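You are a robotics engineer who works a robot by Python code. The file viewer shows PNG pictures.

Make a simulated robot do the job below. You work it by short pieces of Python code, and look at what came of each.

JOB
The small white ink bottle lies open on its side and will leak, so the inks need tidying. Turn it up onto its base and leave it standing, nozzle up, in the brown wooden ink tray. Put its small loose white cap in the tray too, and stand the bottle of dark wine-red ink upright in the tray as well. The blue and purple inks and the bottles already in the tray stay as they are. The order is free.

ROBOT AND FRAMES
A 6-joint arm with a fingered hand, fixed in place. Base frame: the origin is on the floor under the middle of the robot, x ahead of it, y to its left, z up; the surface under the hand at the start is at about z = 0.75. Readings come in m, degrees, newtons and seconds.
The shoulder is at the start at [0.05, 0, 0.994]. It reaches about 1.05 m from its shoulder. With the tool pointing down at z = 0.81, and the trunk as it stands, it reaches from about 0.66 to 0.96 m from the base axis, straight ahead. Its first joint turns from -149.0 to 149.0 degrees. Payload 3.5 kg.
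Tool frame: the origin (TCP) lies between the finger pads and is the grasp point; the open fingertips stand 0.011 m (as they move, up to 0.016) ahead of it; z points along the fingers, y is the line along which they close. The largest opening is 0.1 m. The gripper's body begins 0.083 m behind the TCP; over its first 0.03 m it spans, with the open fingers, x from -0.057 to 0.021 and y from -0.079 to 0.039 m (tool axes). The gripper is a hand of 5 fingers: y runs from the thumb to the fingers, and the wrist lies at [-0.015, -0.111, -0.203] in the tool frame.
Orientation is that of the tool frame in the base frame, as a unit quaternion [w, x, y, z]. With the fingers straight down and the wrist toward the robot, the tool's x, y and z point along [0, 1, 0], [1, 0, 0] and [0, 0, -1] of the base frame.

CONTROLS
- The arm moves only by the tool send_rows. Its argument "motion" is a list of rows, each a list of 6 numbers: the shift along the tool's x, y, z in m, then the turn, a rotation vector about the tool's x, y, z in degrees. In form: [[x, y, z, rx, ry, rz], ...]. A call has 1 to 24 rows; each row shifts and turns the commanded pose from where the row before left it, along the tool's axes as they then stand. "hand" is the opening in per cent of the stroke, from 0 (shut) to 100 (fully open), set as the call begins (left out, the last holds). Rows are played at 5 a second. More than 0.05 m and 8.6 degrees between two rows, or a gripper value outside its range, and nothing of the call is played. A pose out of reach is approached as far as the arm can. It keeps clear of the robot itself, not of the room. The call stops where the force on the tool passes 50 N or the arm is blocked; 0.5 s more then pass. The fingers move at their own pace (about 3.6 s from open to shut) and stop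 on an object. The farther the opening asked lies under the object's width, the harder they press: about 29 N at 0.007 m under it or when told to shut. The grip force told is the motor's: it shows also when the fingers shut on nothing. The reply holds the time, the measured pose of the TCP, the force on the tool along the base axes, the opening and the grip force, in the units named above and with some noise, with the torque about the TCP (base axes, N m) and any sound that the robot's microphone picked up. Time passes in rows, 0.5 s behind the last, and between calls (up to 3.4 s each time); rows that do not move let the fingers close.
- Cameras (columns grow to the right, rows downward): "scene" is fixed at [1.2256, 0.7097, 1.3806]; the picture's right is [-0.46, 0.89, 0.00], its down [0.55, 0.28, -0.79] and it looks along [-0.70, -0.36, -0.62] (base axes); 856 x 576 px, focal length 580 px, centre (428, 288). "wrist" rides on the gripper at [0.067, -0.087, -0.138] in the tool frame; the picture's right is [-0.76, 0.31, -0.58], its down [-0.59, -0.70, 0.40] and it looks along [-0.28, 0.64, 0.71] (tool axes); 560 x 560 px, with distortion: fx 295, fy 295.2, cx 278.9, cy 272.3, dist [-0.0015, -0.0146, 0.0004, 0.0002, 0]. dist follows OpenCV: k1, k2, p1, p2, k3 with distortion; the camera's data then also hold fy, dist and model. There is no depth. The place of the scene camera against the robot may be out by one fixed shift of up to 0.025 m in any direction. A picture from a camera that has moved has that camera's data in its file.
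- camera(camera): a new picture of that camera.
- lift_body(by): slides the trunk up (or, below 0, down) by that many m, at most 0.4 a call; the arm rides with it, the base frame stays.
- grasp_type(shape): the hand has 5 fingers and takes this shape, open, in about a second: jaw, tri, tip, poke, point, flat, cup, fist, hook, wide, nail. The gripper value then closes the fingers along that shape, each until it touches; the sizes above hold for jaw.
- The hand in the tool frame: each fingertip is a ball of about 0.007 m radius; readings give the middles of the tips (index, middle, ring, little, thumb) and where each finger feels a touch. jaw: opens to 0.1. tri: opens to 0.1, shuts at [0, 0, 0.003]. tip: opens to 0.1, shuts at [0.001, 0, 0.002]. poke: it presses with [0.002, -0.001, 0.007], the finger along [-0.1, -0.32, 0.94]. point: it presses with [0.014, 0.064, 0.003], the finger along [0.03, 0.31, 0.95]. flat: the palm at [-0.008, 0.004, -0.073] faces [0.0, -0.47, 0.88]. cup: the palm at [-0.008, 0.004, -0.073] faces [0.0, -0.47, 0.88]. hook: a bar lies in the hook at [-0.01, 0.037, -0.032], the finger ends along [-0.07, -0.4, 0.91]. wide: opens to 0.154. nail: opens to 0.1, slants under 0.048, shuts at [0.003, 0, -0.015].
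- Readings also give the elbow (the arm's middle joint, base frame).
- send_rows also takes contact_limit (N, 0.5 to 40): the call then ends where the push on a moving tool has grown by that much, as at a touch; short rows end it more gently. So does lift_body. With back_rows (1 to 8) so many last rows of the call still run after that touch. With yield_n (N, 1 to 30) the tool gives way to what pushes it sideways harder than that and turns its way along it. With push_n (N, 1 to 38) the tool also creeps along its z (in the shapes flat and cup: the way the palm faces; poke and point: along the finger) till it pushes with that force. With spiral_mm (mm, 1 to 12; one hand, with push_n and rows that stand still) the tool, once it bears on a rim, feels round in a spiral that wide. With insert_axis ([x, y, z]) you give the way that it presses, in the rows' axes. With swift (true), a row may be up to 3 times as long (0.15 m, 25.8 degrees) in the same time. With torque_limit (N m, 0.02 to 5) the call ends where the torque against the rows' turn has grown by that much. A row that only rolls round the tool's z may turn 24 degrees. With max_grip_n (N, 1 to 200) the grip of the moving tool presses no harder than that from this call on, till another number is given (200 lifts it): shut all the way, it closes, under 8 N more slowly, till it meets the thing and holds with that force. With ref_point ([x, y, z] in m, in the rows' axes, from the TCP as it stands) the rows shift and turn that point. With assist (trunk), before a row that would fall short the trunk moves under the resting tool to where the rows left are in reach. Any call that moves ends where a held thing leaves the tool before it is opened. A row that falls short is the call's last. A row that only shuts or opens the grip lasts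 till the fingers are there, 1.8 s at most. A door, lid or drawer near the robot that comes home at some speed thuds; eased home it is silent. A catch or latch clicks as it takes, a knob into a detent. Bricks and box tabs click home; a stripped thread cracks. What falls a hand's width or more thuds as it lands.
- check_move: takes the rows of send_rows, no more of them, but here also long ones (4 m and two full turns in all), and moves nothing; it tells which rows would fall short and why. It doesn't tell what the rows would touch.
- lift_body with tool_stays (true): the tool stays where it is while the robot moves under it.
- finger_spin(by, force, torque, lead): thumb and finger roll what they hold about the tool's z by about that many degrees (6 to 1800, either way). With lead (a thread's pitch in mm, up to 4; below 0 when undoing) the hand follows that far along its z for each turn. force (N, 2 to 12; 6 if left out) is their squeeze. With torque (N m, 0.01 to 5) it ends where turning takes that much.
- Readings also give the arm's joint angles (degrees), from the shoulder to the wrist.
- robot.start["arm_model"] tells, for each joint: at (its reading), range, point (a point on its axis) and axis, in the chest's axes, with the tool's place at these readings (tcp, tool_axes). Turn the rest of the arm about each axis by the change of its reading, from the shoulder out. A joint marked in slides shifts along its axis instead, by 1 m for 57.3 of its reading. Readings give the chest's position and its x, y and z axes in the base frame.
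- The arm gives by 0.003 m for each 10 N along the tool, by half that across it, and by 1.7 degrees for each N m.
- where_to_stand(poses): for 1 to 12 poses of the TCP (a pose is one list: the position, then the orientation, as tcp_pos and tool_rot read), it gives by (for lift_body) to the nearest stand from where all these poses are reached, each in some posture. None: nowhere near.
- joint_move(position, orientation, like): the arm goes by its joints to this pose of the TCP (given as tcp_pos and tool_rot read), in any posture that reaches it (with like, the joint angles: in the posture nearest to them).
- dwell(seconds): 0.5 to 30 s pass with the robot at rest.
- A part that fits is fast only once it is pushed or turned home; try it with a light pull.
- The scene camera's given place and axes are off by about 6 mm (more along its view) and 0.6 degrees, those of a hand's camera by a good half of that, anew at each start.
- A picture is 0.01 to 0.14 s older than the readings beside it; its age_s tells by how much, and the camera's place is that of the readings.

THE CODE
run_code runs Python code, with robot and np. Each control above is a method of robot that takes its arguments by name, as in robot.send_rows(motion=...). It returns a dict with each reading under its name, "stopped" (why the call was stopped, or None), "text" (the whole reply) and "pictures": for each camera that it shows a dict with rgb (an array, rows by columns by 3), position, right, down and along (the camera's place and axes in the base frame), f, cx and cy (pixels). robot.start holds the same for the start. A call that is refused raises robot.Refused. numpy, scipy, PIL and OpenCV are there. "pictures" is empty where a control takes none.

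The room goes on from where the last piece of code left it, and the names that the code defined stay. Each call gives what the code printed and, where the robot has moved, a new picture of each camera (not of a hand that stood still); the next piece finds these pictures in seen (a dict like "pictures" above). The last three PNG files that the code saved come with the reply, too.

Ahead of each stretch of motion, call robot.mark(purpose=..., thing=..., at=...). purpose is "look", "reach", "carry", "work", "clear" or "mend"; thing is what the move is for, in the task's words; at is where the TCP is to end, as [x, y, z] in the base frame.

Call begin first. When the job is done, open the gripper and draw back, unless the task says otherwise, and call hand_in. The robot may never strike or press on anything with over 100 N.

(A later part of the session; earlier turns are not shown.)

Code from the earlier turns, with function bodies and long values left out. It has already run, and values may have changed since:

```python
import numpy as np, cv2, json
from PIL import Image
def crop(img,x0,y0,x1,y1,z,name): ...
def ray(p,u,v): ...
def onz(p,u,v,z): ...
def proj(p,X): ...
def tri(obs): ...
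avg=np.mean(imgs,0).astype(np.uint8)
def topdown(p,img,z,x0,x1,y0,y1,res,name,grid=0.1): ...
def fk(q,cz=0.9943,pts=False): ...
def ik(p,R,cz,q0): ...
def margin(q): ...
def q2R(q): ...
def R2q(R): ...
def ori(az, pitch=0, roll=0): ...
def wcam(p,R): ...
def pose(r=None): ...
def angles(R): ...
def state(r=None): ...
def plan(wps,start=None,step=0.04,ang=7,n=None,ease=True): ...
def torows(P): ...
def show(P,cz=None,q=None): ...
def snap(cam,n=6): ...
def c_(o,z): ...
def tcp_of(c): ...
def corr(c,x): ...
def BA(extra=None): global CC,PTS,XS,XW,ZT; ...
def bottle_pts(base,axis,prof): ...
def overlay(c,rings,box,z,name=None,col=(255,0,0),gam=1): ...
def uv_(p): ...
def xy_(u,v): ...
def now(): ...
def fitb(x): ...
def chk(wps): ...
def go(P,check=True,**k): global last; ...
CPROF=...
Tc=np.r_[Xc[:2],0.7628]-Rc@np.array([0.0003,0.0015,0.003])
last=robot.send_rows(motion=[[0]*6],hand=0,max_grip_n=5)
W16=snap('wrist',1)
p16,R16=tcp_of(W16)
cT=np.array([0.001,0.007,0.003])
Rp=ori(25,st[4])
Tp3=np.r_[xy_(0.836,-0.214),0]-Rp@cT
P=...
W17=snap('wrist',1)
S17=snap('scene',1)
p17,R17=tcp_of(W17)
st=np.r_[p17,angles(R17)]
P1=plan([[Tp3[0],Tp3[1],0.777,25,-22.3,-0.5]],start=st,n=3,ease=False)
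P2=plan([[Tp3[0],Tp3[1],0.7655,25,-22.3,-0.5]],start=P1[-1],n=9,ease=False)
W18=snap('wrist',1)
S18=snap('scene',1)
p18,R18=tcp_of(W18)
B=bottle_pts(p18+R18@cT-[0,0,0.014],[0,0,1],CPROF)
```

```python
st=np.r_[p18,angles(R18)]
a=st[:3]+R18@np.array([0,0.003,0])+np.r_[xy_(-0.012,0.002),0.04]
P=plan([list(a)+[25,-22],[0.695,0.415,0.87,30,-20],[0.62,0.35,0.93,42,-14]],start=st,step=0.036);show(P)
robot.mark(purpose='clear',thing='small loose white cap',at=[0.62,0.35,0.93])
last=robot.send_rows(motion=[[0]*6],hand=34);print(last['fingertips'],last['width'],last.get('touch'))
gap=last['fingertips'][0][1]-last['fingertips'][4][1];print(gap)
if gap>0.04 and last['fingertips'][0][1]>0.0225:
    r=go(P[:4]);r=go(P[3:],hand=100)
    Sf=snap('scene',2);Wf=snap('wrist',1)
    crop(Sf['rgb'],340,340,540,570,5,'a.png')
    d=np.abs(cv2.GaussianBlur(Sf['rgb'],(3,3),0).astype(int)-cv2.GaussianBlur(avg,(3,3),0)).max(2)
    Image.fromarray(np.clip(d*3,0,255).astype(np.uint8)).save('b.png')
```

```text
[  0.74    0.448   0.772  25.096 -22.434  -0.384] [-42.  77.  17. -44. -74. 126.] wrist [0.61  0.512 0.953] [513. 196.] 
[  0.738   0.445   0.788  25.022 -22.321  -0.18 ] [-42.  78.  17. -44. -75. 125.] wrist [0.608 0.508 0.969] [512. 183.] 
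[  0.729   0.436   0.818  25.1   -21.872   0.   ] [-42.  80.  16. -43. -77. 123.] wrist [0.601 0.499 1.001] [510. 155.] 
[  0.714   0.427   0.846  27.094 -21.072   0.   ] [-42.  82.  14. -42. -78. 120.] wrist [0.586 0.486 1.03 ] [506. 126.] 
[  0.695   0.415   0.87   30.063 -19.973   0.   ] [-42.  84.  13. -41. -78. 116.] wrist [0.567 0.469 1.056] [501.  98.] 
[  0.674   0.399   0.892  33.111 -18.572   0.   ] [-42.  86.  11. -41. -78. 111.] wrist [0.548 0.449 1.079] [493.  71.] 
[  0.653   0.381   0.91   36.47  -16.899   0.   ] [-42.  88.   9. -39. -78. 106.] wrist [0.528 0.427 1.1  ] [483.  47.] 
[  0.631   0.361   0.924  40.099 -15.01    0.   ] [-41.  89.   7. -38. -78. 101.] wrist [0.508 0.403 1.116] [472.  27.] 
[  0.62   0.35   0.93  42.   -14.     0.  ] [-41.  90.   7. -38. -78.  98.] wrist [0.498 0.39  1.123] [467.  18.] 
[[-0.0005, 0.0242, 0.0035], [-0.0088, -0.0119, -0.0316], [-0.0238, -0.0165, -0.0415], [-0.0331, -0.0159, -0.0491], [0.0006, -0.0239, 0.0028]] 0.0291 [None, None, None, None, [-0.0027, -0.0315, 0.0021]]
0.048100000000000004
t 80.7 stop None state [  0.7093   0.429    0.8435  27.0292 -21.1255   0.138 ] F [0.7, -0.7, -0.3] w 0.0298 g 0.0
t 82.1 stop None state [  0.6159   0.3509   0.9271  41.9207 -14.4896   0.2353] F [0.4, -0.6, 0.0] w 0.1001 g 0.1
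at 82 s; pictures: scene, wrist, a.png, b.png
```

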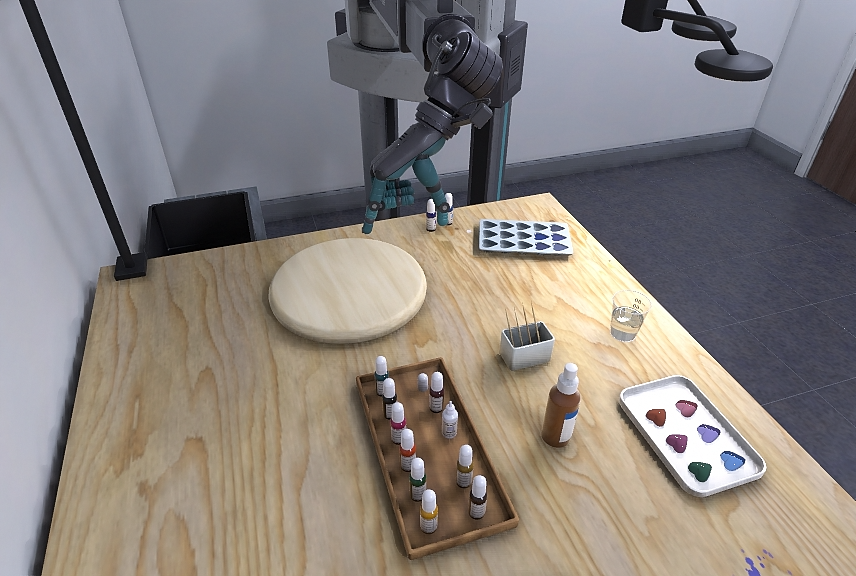

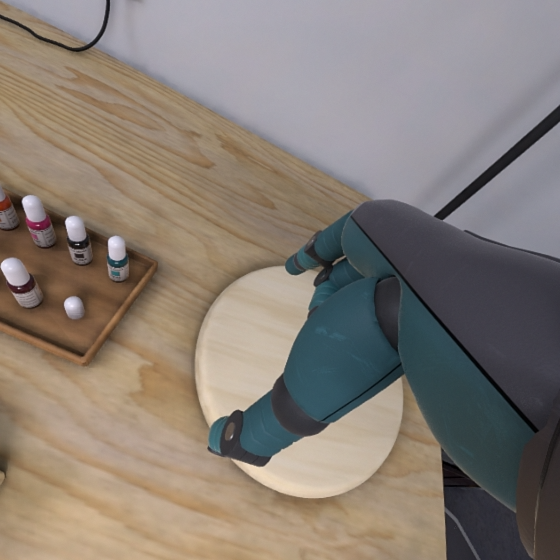

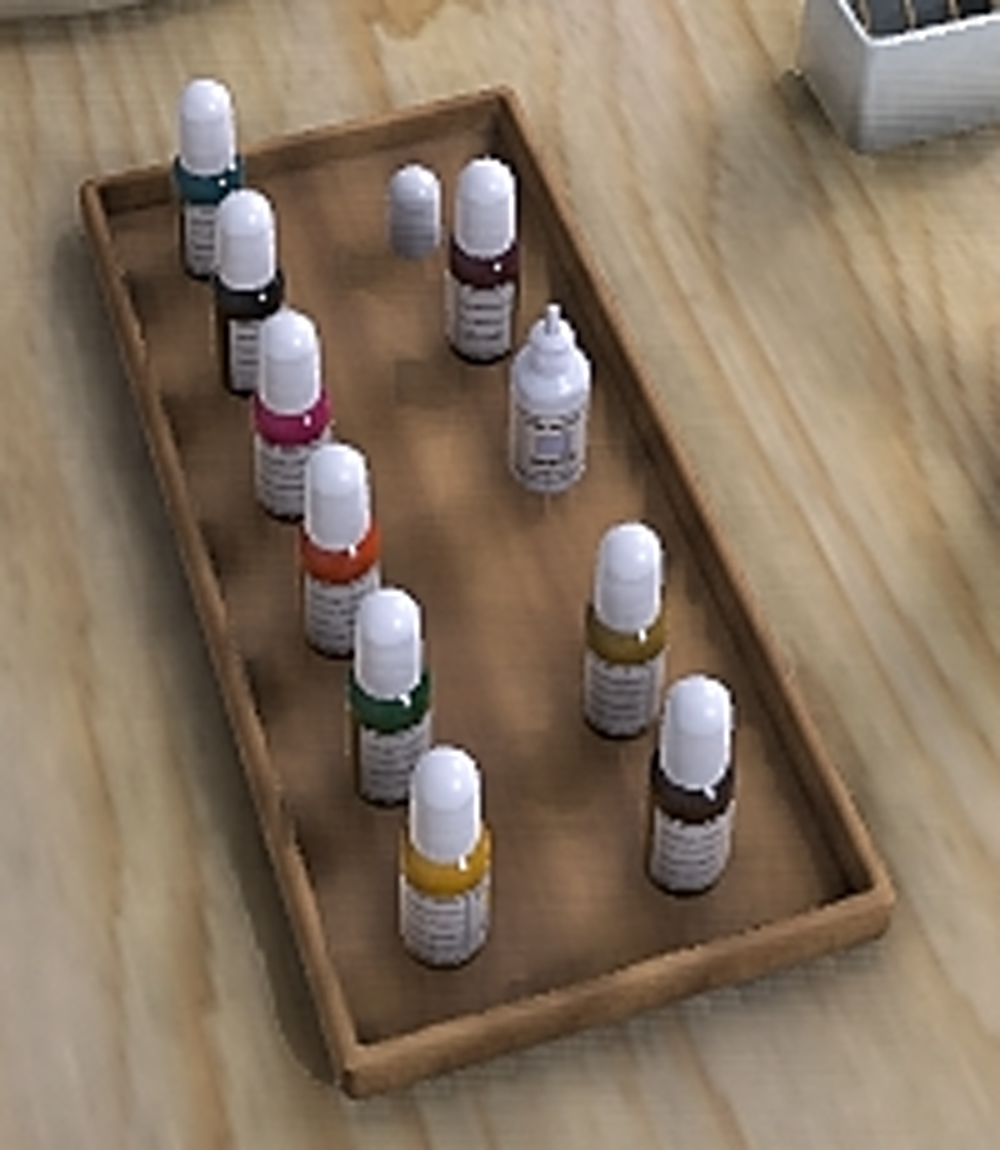

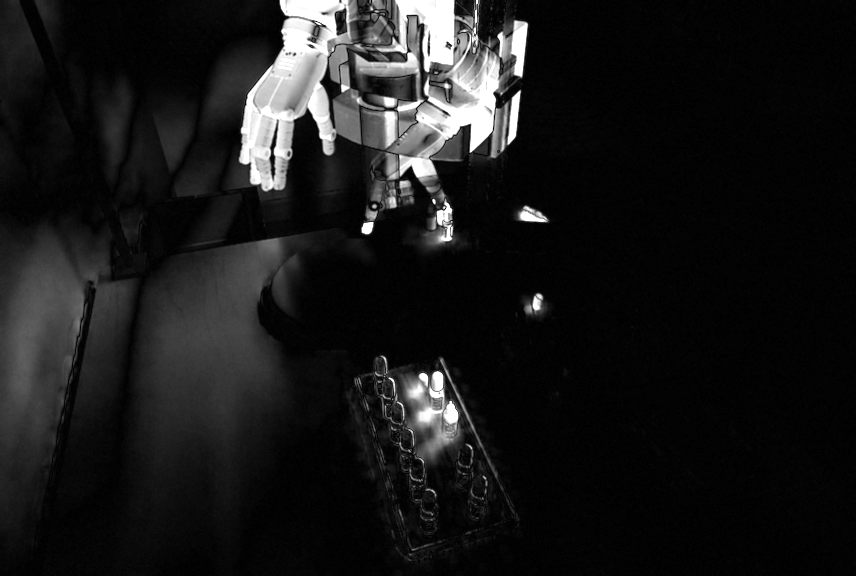

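Request:
hand_in()

```text
Handed in.
```

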